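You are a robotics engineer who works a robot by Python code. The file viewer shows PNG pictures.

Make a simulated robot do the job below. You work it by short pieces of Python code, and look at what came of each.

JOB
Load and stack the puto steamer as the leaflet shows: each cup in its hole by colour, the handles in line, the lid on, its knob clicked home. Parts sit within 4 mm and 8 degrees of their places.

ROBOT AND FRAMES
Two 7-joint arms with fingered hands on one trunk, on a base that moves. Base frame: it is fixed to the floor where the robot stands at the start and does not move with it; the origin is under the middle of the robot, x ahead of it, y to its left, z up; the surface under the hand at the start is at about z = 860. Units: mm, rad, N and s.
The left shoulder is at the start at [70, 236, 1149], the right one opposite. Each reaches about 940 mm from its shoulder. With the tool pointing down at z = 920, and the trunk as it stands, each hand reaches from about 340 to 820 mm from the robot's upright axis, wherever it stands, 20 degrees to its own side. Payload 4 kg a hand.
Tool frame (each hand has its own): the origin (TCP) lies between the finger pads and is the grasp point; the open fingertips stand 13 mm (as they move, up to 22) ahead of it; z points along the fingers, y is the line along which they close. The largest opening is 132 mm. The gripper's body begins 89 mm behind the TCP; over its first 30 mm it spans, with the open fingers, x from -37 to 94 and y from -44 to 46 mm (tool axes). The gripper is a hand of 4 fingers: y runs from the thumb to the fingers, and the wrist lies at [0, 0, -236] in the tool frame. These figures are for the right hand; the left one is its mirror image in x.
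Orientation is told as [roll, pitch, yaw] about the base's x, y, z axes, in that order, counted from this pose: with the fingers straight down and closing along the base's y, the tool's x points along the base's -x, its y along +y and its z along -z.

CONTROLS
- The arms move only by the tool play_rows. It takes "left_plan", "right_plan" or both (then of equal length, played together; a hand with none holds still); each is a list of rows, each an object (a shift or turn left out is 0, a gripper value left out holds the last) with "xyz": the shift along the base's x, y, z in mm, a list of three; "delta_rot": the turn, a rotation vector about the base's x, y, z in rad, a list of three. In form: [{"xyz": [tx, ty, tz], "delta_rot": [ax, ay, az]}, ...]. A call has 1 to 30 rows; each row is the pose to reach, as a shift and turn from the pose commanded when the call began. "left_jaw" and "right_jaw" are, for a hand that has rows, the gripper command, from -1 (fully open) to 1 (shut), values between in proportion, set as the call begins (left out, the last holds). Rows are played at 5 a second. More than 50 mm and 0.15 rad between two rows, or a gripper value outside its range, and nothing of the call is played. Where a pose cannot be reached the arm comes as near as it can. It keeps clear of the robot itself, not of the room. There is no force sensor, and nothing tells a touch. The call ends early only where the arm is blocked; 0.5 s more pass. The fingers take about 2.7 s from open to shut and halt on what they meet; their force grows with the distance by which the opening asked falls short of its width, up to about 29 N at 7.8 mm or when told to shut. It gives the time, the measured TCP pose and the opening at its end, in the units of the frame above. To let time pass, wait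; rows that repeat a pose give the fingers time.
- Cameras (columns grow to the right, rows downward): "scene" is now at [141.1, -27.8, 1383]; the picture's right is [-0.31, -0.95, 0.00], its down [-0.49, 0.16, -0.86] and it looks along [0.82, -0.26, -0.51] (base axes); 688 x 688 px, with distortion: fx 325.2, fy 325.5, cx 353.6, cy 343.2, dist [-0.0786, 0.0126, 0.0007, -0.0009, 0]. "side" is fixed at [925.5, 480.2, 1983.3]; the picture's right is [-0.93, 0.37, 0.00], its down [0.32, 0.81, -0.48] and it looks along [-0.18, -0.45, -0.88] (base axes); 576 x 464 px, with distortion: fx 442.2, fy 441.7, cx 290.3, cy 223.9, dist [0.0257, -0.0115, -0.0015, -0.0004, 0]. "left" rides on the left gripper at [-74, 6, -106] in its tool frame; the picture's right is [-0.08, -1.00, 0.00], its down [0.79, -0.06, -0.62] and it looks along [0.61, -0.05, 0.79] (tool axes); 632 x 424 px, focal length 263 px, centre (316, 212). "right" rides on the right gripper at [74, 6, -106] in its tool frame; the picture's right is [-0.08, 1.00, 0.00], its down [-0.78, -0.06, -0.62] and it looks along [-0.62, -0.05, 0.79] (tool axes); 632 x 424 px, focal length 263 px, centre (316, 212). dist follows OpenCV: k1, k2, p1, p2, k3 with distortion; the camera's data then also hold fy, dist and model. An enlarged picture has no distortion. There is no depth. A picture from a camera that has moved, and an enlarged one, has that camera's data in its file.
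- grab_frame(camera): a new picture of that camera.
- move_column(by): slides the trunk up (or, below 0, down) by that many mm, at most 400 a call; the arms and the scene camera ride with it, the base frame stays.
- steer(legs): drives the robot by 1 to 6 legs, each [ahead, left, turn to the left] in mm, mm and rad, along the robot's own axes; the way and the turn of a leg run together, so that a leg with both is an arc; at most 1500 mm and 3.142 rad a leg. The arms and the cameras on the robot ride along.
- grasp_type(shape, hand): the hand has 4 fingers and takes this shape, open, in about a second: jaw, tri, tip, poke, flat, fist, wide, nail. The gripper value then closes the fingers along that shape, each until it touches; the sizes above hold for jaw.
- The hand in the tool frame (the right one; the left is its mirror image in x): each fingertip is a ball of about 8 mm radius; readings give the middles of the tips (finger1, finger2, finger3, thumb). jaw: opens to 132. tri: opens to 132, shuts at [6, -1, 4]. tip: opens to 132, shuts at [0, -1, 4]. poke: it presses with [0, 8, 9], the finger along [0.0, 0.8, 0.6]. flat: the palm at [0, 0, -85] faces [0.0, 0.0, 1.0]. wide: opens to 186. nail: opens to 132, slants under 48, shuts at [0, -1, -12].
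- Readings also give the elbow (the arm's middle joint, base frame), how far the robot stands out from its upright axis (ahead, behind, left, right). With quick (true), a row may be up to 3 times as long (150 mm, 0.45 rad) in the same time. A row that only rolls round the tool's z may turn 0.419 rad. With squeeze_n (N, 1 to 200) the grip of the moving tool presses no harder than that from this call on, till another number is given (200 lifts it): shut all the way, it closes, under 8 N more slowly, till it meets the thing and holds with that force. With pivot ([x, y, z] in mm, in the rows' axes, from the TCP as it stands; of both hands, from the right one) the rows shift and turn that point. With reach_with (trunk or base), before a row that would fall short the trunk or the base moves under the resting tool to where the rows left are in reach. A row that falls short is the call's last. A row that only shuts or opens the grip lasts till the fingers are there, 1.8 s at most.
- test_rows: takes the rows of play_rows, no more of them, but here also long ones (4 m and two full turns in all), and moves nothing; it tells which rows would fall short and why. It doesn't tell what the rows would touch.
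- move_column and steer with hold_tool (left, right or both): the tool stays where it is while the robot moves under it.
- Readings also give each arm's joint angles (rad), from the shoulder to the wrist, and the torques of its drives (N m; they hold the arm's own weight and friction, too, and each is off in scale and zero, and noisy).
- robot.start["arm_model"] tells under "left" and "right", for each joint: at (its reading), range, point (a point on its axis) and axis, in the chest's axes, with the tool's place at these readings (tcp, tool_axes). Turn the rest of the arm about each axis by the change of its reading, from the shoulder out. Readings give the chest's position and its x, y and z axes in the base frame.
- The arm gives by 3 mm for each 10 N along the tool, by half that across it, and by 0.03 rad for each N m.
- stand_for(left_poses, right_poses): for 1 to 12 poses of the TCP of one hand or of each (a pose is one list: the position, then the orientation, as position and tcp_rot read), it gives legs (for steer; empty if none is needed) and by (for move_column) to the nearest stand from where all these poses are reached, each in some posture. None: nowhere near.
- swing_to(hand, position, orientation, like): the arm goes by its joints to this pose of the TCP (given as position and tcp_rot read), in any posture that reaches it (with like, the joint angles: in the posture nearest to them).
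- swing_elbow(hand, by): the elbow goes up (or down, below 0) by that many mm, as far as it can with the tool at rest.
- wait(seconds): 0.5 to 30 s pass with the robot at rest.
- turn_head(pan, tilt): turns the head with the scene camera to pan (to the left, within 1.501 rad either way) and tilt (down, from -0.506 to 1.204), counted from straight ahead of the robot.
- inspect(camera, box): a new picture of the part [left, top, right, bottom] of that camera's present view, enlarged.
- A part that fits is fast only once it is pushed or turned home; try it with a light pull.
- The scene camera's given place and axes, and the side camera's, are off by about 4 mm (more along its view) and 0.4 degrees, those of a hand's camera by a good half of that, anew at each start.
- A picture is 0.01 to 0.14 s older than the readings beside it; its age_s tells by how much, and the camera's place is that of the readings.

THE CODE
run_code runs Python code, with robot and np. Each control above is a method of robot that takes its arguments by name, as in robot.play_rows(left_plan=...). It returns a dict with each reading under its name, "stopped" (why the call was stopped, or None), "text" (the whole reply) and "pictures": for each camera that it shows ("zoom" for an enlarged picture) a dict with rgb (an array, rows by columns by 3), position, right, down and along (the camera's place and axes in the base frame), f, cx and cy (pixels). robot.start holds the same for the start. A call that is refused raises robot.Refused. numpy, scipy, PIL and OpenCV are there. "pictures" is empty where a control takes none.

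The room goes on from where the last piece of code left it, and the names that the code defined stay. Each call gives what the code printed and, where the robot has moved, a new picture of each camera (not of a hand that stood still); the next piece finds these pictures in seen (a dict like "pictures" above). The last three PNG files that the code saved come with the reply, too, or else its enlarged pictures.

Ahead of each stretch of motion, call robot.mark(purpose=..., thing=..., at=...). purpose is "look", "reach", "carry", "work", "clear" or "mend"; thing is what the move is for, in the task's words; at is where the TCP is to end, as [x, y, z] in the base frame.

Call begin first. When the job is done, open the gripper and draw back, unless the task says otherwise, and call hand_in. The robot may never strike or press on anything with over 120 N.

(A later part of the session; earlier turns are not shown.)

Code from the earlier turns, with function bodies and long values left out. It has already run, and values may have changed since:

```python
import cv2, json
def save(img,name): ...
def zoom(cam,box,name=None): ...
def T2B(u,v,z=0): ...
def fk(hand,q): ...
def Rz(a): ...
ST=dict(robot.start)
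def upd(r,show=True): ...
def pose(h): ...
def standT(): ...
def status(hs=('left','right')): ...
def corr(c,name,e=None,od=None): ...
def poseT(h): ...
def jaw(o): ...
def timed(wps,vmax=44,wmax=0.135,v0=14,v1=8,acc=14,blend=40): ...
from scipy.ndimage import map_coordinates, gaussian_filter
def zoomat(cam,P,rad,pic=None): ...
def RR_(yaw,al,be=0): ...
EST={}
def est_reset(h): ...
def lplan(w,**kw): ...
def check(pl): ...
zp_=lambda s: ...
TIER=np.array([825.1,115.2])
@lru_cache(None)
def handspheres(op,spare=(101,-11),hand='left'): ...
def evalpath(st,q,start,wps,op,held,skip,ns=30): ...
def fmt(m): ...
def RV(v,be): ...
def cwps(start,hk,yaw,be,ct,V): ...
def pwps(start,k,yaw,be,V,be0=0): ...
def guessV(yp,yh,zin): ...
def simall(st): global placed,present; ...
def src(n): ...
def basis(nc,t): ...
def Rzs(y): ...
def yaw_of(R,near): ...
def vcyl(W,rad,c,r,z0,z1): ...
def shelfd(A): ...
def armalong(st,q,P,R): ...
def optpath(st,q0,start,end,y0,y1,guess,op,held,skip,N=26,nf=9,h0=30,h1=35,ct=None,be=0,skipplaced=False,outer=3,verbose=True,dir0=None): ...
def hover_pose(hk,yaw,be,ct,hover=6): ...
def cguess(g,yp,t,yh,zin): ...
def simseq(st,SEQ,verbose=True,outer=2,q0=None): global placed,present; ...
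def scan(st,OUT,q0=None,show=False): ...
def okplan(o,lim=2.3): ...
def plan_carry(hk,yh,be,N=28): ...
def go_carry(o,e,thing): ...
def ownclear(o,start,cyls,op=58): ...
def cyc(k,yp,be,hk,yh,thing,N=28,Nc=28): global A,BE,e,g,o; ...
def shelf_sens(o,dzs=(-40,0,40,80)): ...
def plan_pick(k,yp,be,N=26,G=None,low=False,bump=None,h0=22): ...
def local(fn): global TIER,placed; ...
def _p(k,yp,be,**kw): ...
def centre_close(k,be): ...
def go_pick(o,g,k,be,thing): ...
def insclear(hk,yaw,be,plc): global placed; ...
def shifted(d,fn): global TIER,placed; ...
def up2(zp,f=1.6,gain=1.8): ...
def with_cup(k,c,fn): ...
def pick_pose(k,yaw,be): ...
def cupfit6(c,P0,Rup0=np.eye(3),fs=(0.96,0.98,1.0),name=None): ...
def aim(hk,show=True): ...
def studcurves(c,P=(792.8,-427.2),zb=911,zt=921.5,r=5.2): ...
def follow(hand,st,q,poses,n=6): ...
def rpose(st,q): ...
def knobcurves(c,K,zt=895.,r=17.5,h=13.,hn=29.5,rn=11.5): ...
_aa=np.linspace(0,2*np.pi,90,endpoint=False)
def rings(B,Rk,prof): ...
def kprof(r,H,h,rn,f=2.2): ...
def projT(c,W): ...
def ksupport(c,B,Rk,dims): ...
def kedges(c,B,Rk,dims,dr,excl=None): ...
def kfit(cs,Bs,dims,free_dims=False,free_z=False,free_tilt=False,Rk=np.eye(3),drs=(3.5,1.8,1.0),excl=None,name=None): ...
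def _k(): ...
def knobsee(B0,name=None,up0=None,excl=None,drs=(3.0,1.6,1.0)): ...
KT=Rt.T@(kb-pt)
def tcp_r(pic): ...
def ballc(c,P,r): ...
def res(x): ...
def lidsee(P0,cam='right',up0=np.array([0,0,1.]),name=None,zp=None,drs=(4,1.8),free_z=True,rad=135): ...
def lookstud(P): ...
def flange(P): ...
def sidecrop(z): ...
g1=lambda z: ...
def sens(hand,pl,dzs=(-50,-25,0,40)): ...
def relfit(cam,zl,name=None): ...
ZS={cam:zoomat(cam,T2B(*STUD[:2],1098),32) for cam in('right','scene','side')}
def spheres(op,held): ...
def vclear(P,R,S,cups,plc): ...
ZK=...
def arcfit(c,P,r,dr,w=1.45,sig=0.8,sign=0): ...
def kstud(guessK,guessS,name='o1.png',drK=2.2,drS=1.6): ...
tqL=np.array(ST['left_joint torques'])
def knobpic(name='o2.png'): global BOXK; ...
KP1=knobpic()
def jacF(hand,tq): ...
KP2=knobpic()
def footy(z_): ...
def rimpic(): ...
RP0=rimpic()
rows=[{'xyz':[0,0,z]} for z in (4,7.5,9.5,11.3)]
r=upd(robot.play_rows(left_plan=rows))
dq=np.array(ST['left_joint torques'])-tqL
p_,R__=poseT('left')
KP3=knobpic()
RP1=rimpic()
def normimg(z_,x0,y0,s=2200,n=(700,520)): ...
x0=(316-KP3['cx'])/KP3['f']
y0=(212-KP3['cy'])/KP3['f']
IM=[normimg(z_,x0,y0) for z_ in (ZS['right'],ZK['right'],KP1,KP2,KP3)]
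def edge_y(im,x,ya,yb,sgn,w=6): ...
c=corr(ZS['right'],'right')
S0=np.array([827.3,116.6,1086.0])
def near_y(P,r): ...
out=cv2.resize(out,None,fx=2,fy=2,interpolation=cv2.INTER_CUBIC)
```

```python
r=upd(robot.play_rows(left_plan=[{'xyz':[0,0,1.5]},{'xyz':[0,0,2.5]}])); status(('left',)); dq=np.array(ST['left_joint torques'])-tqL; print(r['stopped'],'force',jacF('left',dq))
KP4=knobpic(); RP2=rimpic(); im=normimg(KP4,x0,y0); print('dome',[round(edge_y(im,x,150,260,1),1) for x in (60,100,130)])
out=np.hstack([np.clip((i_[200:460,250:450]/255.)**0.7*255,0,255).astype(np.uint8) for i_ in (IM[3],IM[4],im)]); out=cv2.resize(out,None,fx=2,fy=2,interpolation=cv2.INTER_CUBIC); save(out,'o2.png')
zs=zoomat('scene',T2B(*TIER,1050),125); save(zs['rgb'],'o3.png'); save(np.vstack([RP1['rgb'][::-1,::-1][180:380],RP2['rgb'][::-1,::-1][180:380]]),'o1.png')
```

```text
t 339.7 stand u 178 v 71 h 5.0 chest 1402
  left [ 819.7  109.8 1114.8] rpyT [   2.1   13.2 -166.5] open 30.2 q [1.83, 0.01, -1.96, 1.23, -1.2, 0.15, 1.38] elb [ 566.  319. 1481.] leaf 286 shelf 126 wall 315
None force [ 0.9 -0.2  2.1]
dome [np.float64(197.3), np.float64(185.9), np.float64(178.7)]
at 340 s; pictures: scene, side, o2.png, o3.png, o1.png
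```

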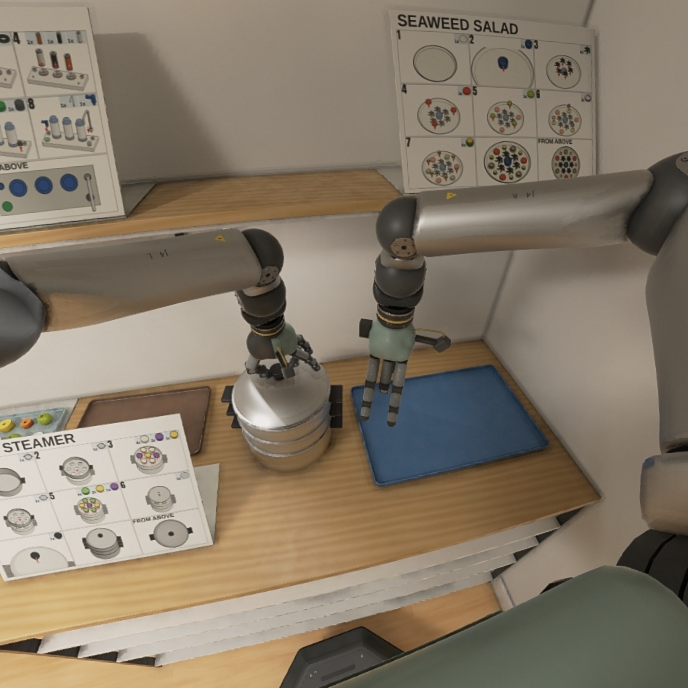

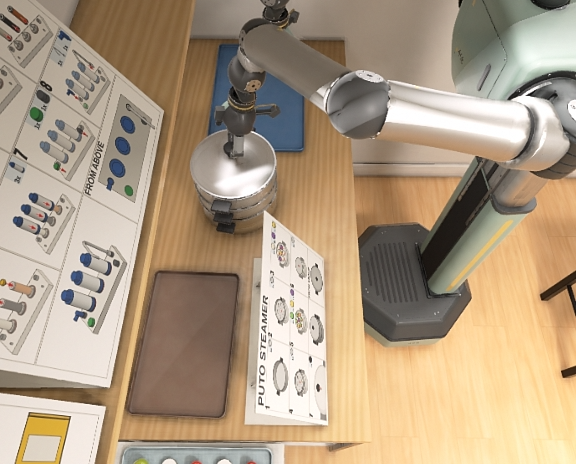

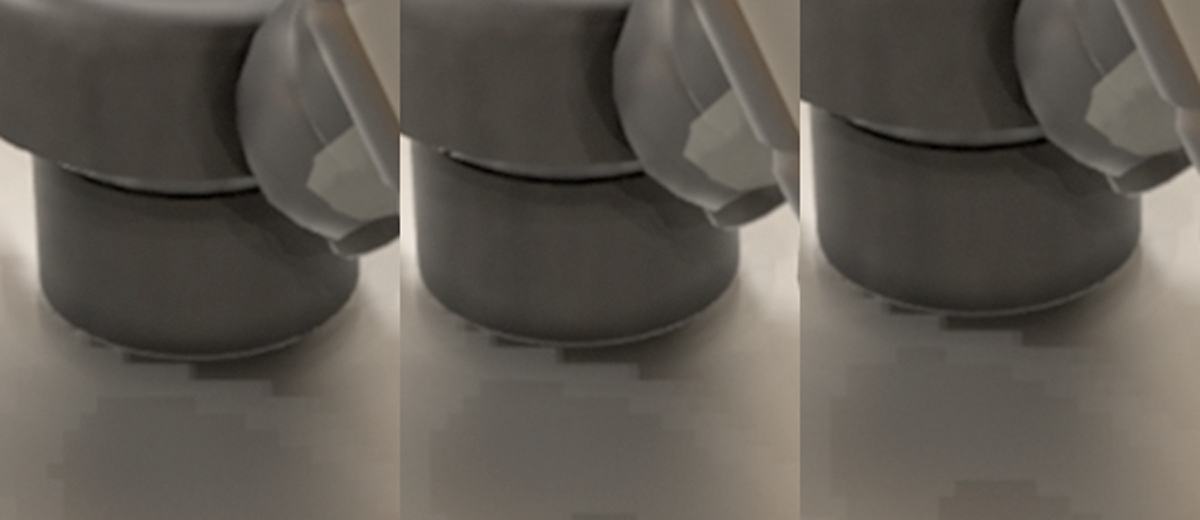

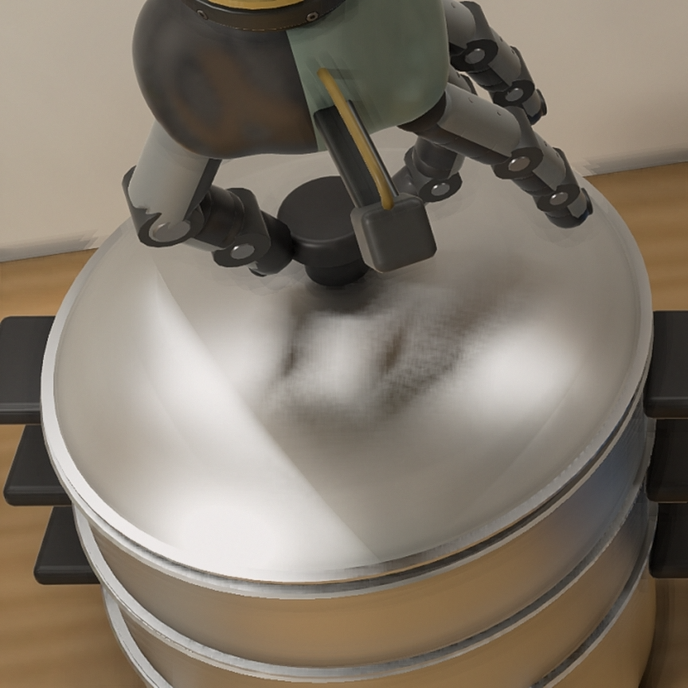

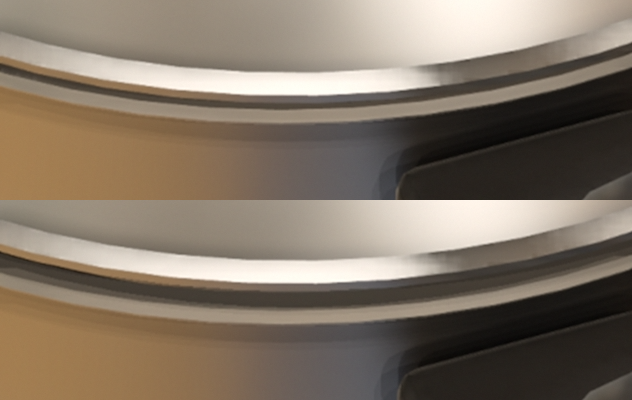

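```python
import inspect as _i
status()
```

```text
t 339.7 stand u 178 v 71 h 5.0 chest 1402
  left [ 819.7  109.8 1114.8] rpyT [   2.1   13.2 -166.5] open 30.2 q [1.83, 0.01, -1.96, 1.23, -1.2, 0.15, 1.38] elb [ 566.  319. 1481.] leaf 286 shelf 126 wall 315
  right [ 714.1  -99.3 1149.2] rpyT [ 0.2 -0.1 64. ] open 15.0 q [2.08, 0.66, -2.1, 1.86, -1.27, 0.32, 0.11] elb [ 546. -324. 1530.] leaf 470 shelf 160 wall 264
at 340 s; pictures: none, as the robot has not moved
```

```python
print(x0,y0)
z0=rimpic(); im0=normimg(z0,x0,y0); print('edge',edge_y(im0,100,165,230,1),edge_y(im0,100,165,230,-1)); save(im0,'o1.png'); knobpic()
```

```text
0.03425590902683145 0.4568864245101264
code175:7: RuntimeWarning: invalid value encountered in scalar divide
  g=gaussian_filter(im.astype(float).mean(2),0.8)[:,x-w:x+w].mean(1); d=sgn*np.diff(g)[ya:yb]; j=d.argmax(); j=min(max(j,1),len(d)-2); return ya+j+0.5+0.5*(d[j-1]-d[j+1])/(d[j-1]-2*d[j]+d[j+1])
edge nan nan
at 340 s; pictures: o1.png, o2.png
```

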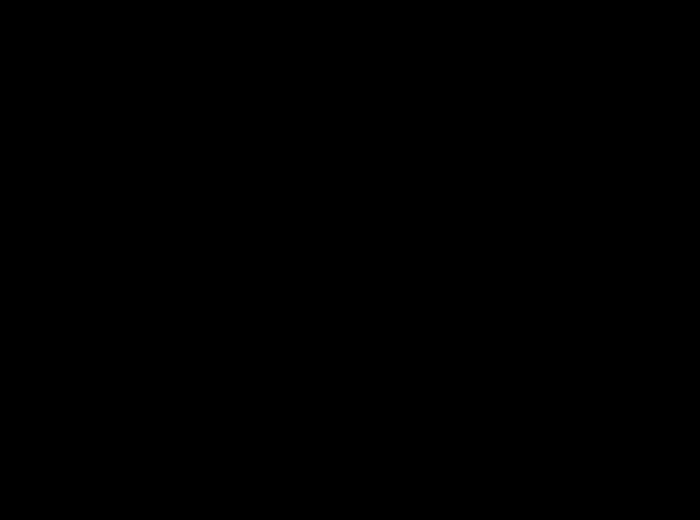

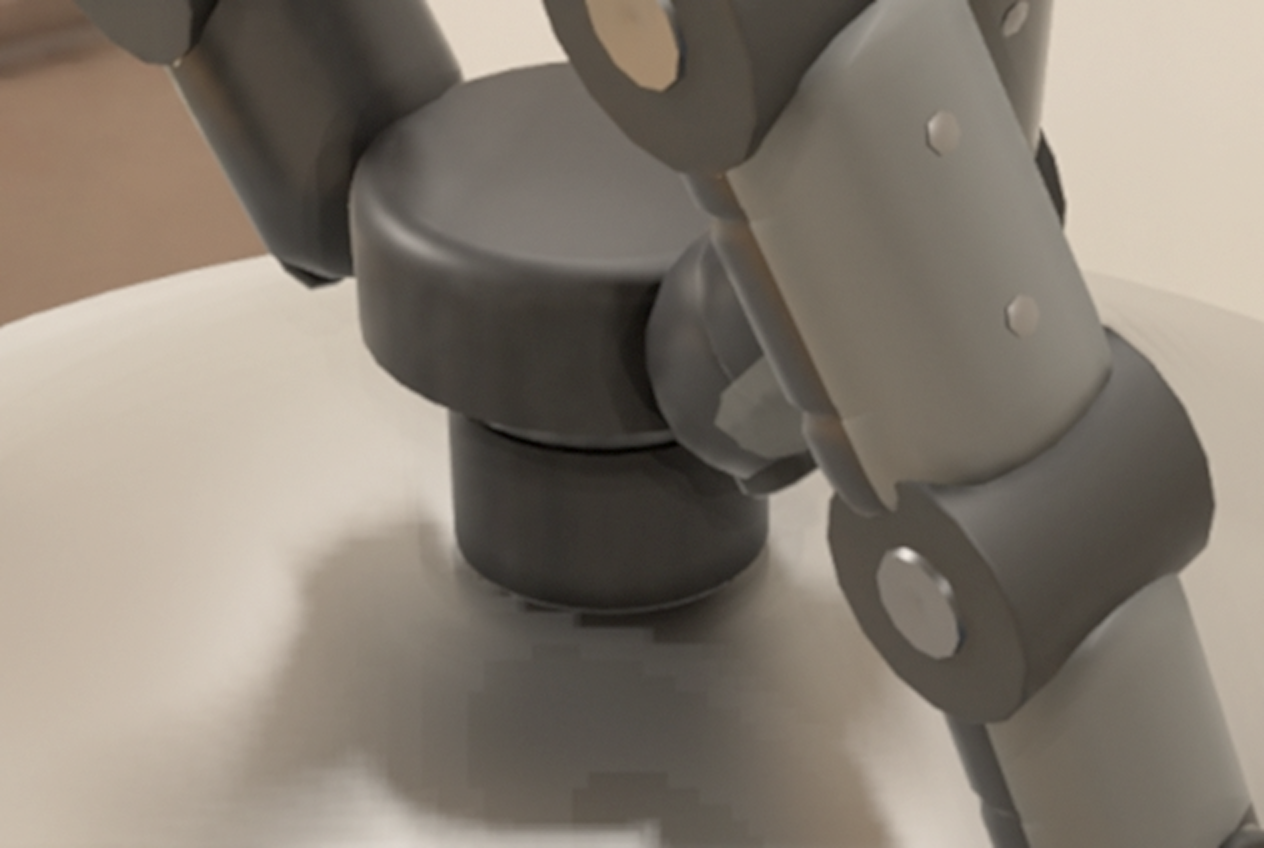

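```python
zk0=knobpic('o2.png'); ik0=normimg(zk0,x0,y0); print('before',edge_y(ik0,100,165,230,1),edge_y(ik0,100,165,230,-1))
zr0=rimpic()
robot.mark(purpose='carry',thing='lid',at=(pose('left')[0]+[0,0,-4.8]).round(1).tolist())
r=upd(robot.play_rows(left_plan=[{'xyz':[0,0,-1.6]},{'xyz':[0,0,-3.4]},{'xyz':[0,0,-4.8]}]))
status(('left',))
zk1=knobpic('o2.png'); ik1=normimg(zk1,x0,y0); print('after',edge_y(ik1,100,165,230,1),edge_y(ik1,100,165,230,-1))
zr1=rimpic()
save(np.hstack([ik0,ik1]),'o1.png'); save(np.hstack([zr0['rgb'][::-1,::-1],zr1['rgb'][::-1,::-1]]),'o2.png')
```

```text
before 185.91951753707096 197.70759802634217
t 340.5 stand u 178 v 71 h 5.0 chest 1403
  left [ 820.2  110.9 1111.9] rpyT [   2.1   13.2 -166.5] open 30.2 q [1.83, 0.01, -1.97, 1.23, -1.2, 0.15, 1.38] elb [ 567.  318. 1479.] leaf 283 shelf 127 wall 314
after 206.9697403997024 220.96373696458136
at 341 s; pictures: scene, left, side, o1.png, o2.png
```

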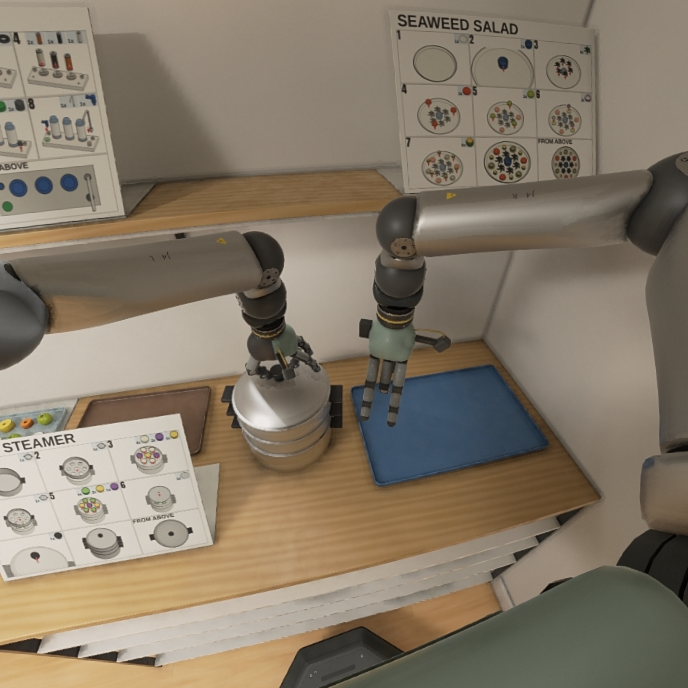

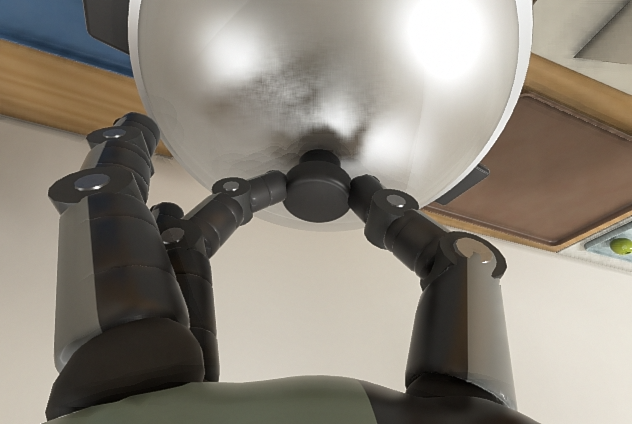

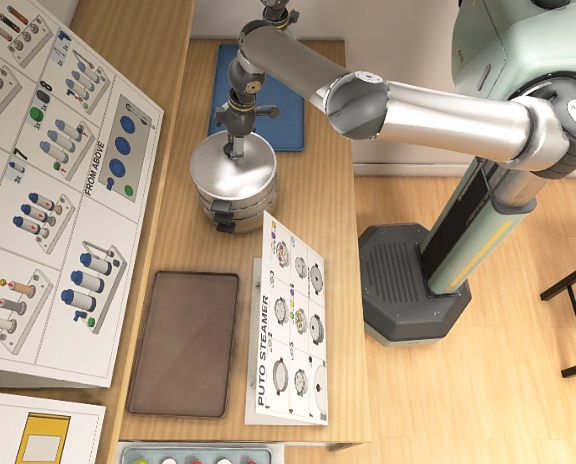

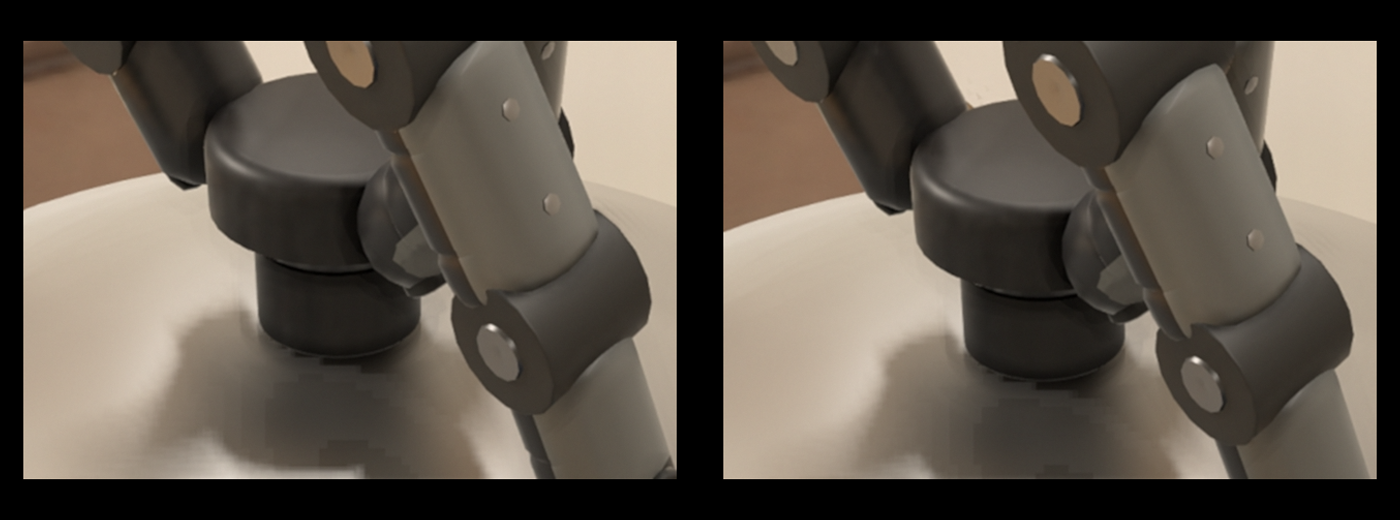

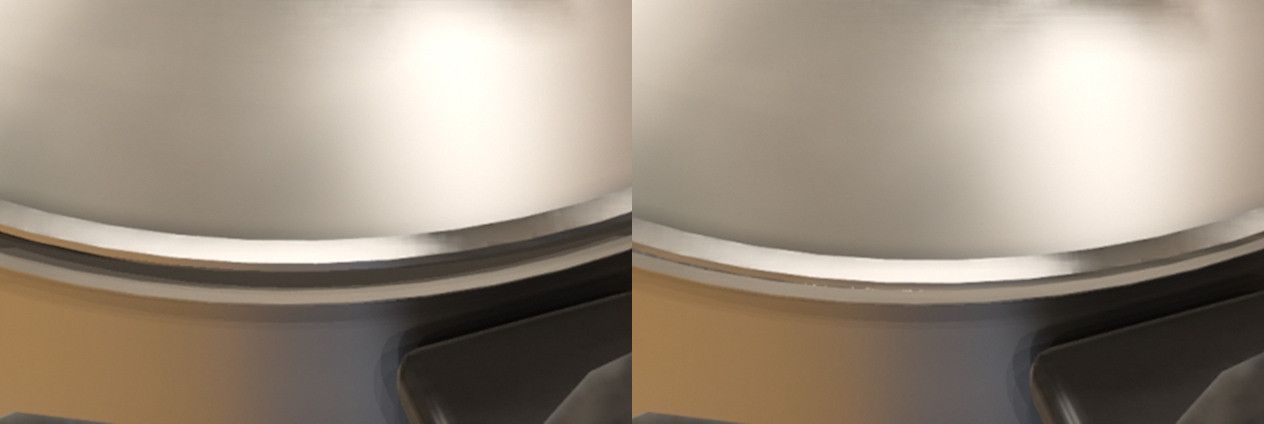

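```python
est_reset('left'); est_reset('right')
p0,R0l=EST['left']
Rend=RR_(193,2,6)
wps=[(p0+[-3,0,28],R0l),(np.array([770,135,1165.]),Rend),(np.array([700,170,1180.]),Rend)]
pl=lplan(wps,v0=6,v1=8)
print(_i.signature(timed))
for p,R in pl['poses']['left']: print(p.round(0))
print(check(pl)); s,Q=sens('left',pl); print(s.round(0)); print(Q.round(2))
```

```text
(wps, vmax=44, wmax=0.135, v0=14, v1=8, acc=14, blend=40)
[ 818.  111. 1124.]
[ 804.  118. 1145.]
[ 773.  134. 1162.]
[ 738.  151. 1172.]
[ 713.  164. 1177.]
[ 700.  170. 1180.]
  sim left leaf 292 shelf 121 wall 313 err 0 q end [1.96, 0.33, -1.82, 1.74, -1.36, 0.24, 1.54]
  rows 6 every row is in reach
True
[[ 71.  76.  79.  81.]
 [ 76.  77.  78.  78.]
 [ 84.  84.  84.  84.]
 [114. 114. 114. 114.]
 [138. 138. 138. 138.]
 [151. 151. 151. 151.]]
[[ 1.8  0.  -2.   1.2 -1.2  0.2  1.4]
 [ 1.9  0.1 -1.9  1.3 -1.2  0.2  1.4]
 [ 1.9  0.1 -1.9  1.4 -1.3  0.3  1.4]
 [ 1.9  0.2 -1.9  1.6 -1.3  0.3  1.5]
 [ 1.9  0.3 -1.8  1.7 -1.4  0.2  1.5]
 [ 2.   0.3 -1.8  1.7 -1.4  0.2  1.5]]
at 341 s; pictures: scene, side
```

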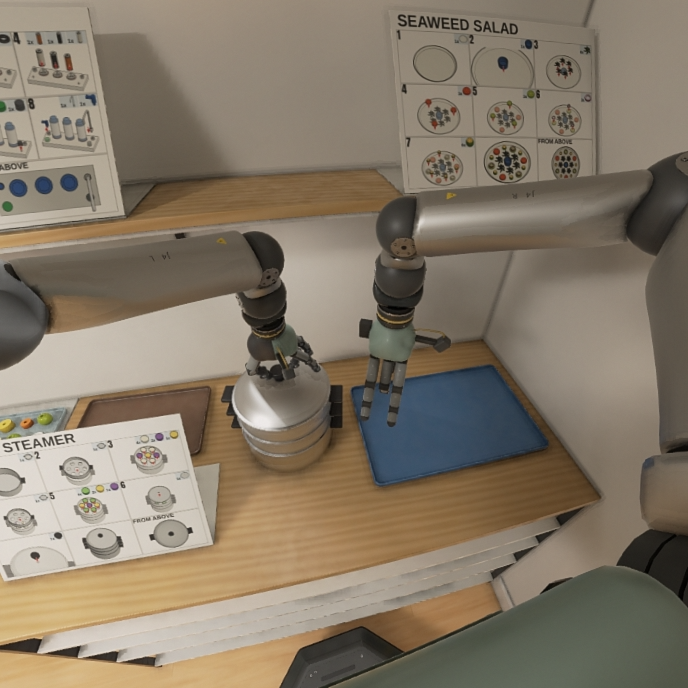

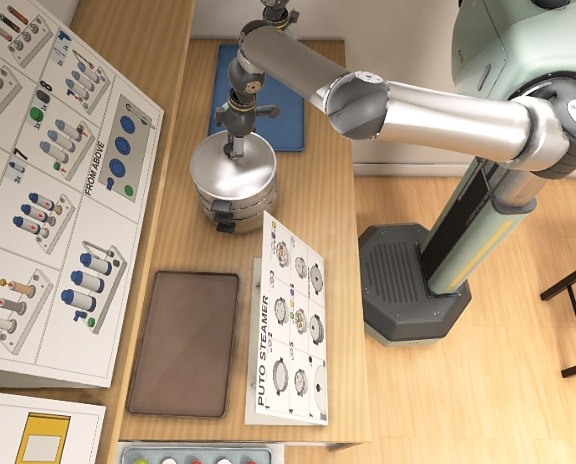

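```python
robot.mark(purpose='clear',thing='knob',at=T2B(700,170,1180).round(1).tolist())
r=upd(robot.play_rows(left_plan=[{'xyz':[0,0,0]}],left_jaw=jaw(64)))
print(ST['left_opening'], poseT('left')[0])
if ST['left_opening']>52:
    est_reset('left'); p0,R0l=EST['left']
    wps=[(p0+[-3,0,30],R0l),(np.array([770,135,1167.]),Rend),(np.array([700,170,1180.]),Rend)]
    pl=lplan(wps,v0=6,v1=8)
    n=len(pl['rows']['left_plan'])
    r=upd(robot.play_rows(left_plan=pl['rows']['left_plan'],right_plan=[{'xyz':[0,0,0]}]*n,right_jaw=jaw(70)))
status()
```

```text
63.9 [ 820.3  110.  1109.4]
t 344.5 stand u 178 v 71 h 5.0 chest 1403
  left [ 699.3  172.5 1181.1] rpyT [   2.2    5.7 -166.8] open 64.0 q [2.06, 0.32, -1.94, 1.78, -1.23, 0.3, 1.6] elb [ 522.  421. 1553.] leaf 316 shelf 197 wall 406
  right [ 715.4  -96.3 1149.3] rpyT [ 0.1  0.  64. ] open 70.5 q [2.08, 0.65, -2.09, 1.85, -1.27, 0.32, 0.11] elb [ 547. -321. 1531.] leaf 468 shelf 159 wall 267
at 344 s; pictures: scene, right, left, side
```

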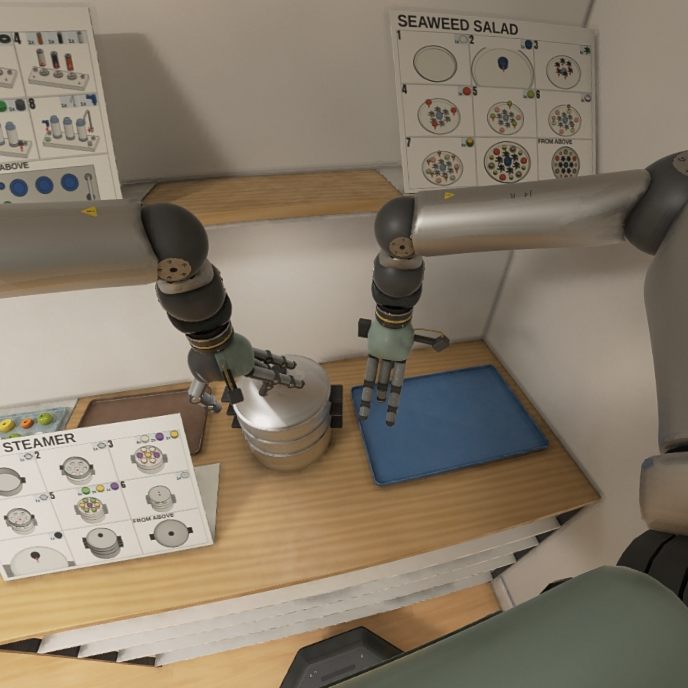

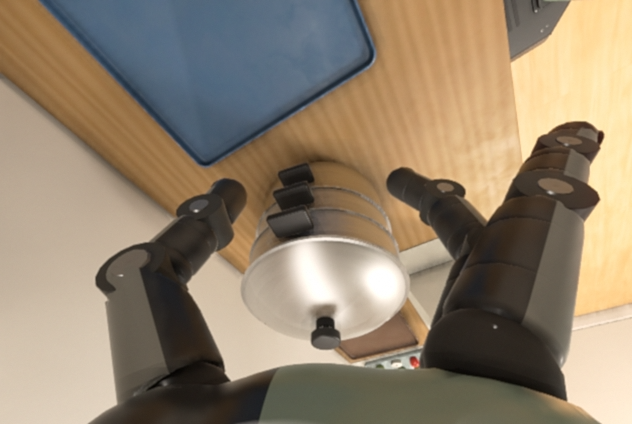

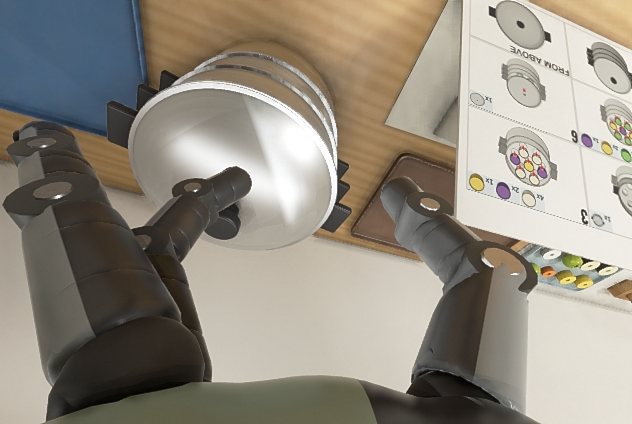

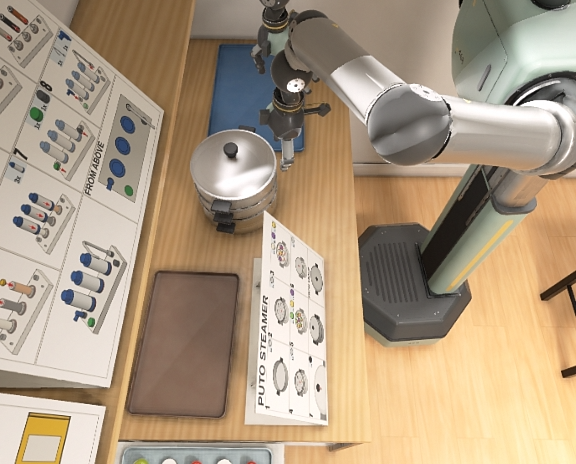

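```python
for cam in ('right','left','side'):
    try: lidsee(np.array([826,114.6,1051.]),cam=cam)
    except Exception as e: print(cam,e)
za=zoom('right',[225,150,435,360]); save(cv2.resize(np.ascontiguousarray(za['rgb'][::-1,::-1]),None,fx=1.8,fy=1.8,interpolation=cv2.INTER_CUBIC),'o1.png')
zb=zoom('side',[165,110,305,245]); save(cv2.resize(np.ascontiguousarray(zb['rgb']),None,fx=1.8,fy=1.8,interpolation=cv2.INTER_CUBIC),'o2.png')
zc=zoom('scene',[0,405,225,590]); save(cv2.resize(np.ascontiguousarray(zc['rgb']),None,fx=1.6,fy=1.6,interpolation=cv2.INTER_CUBIC),'o3.png')
```

```text
lid right centre [ 825.7  113.3 1050.8] tilt(deg) [-0.07, -0.6] inl 48 stud base in tool [-235.9   -8.4   64.3]
  lid left centre [ 822.1  115.3 1054.2] tilt(deg) [-0.75, 0.98] inl 67
  lid side centre [ 827.4  111.7 1050.9] tilt(deg) [-0.08, -0.01] inl 106
at 344 s; pictures: o1.png, o2.png, o3.png
```

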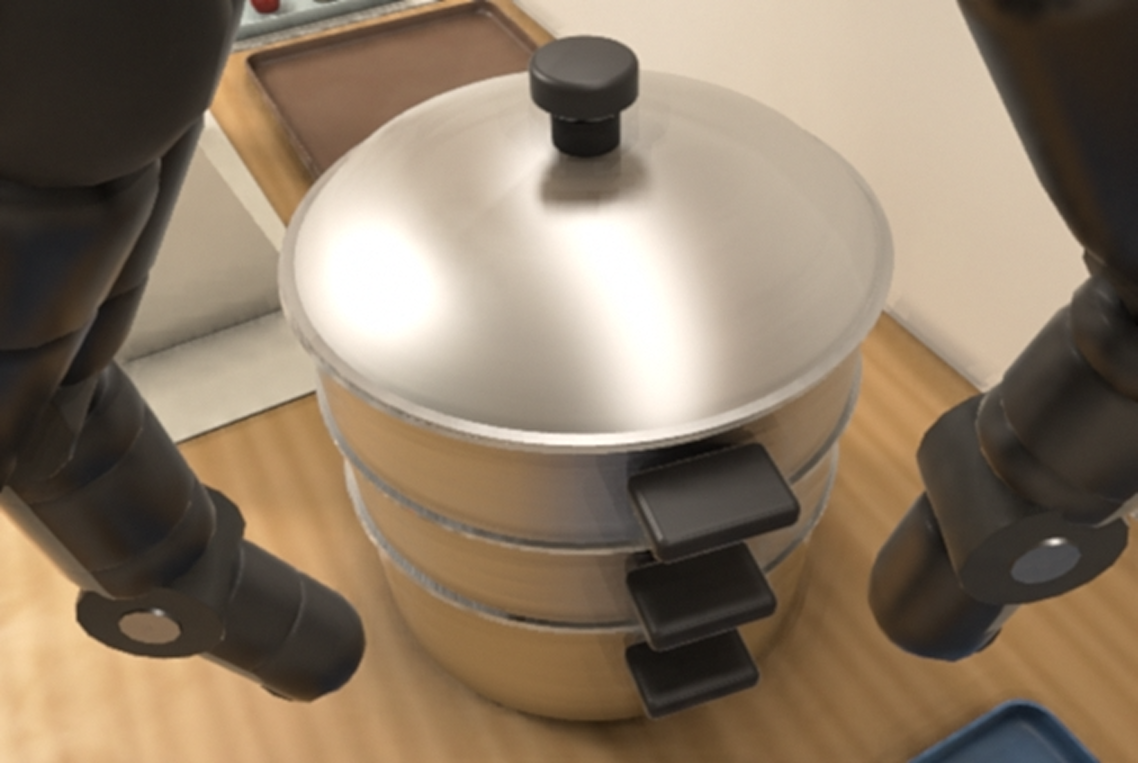

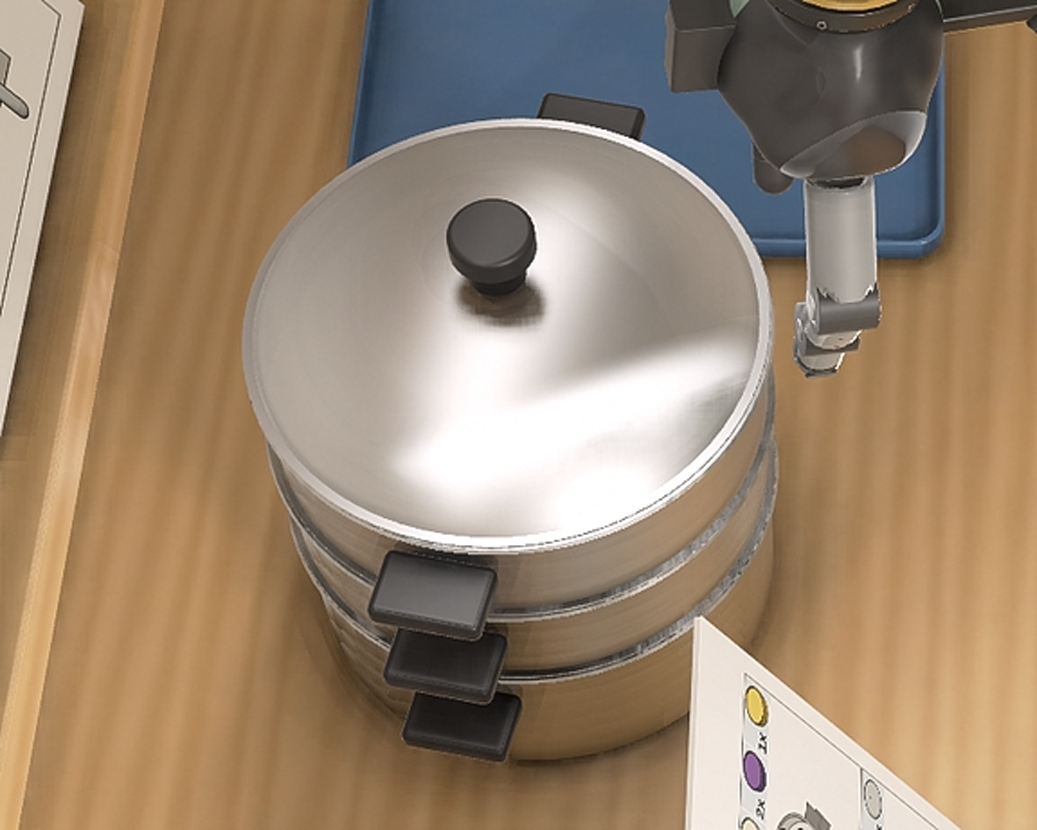

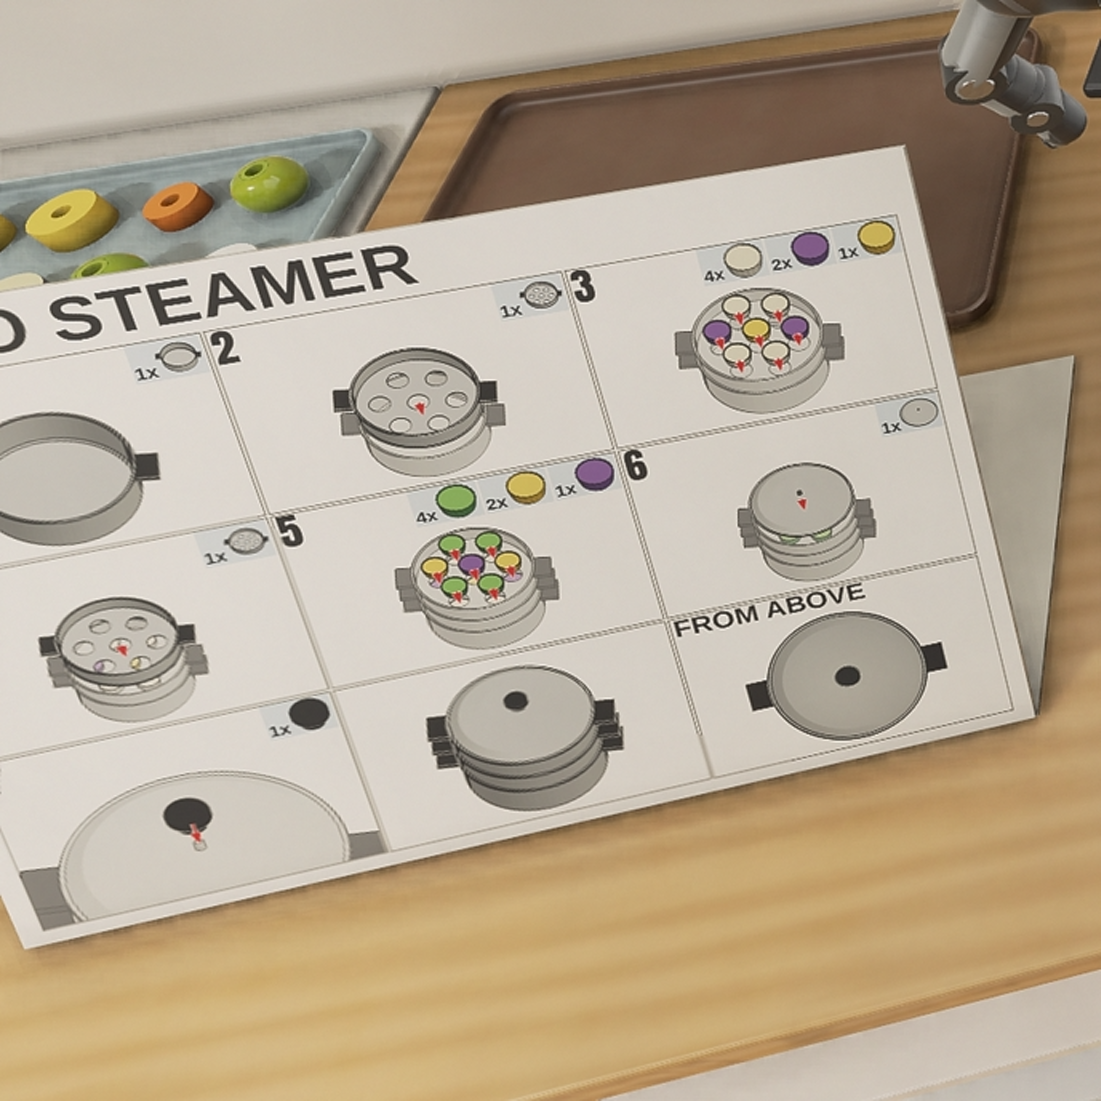

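Request:
hand_in()

```text
Handed in.
```

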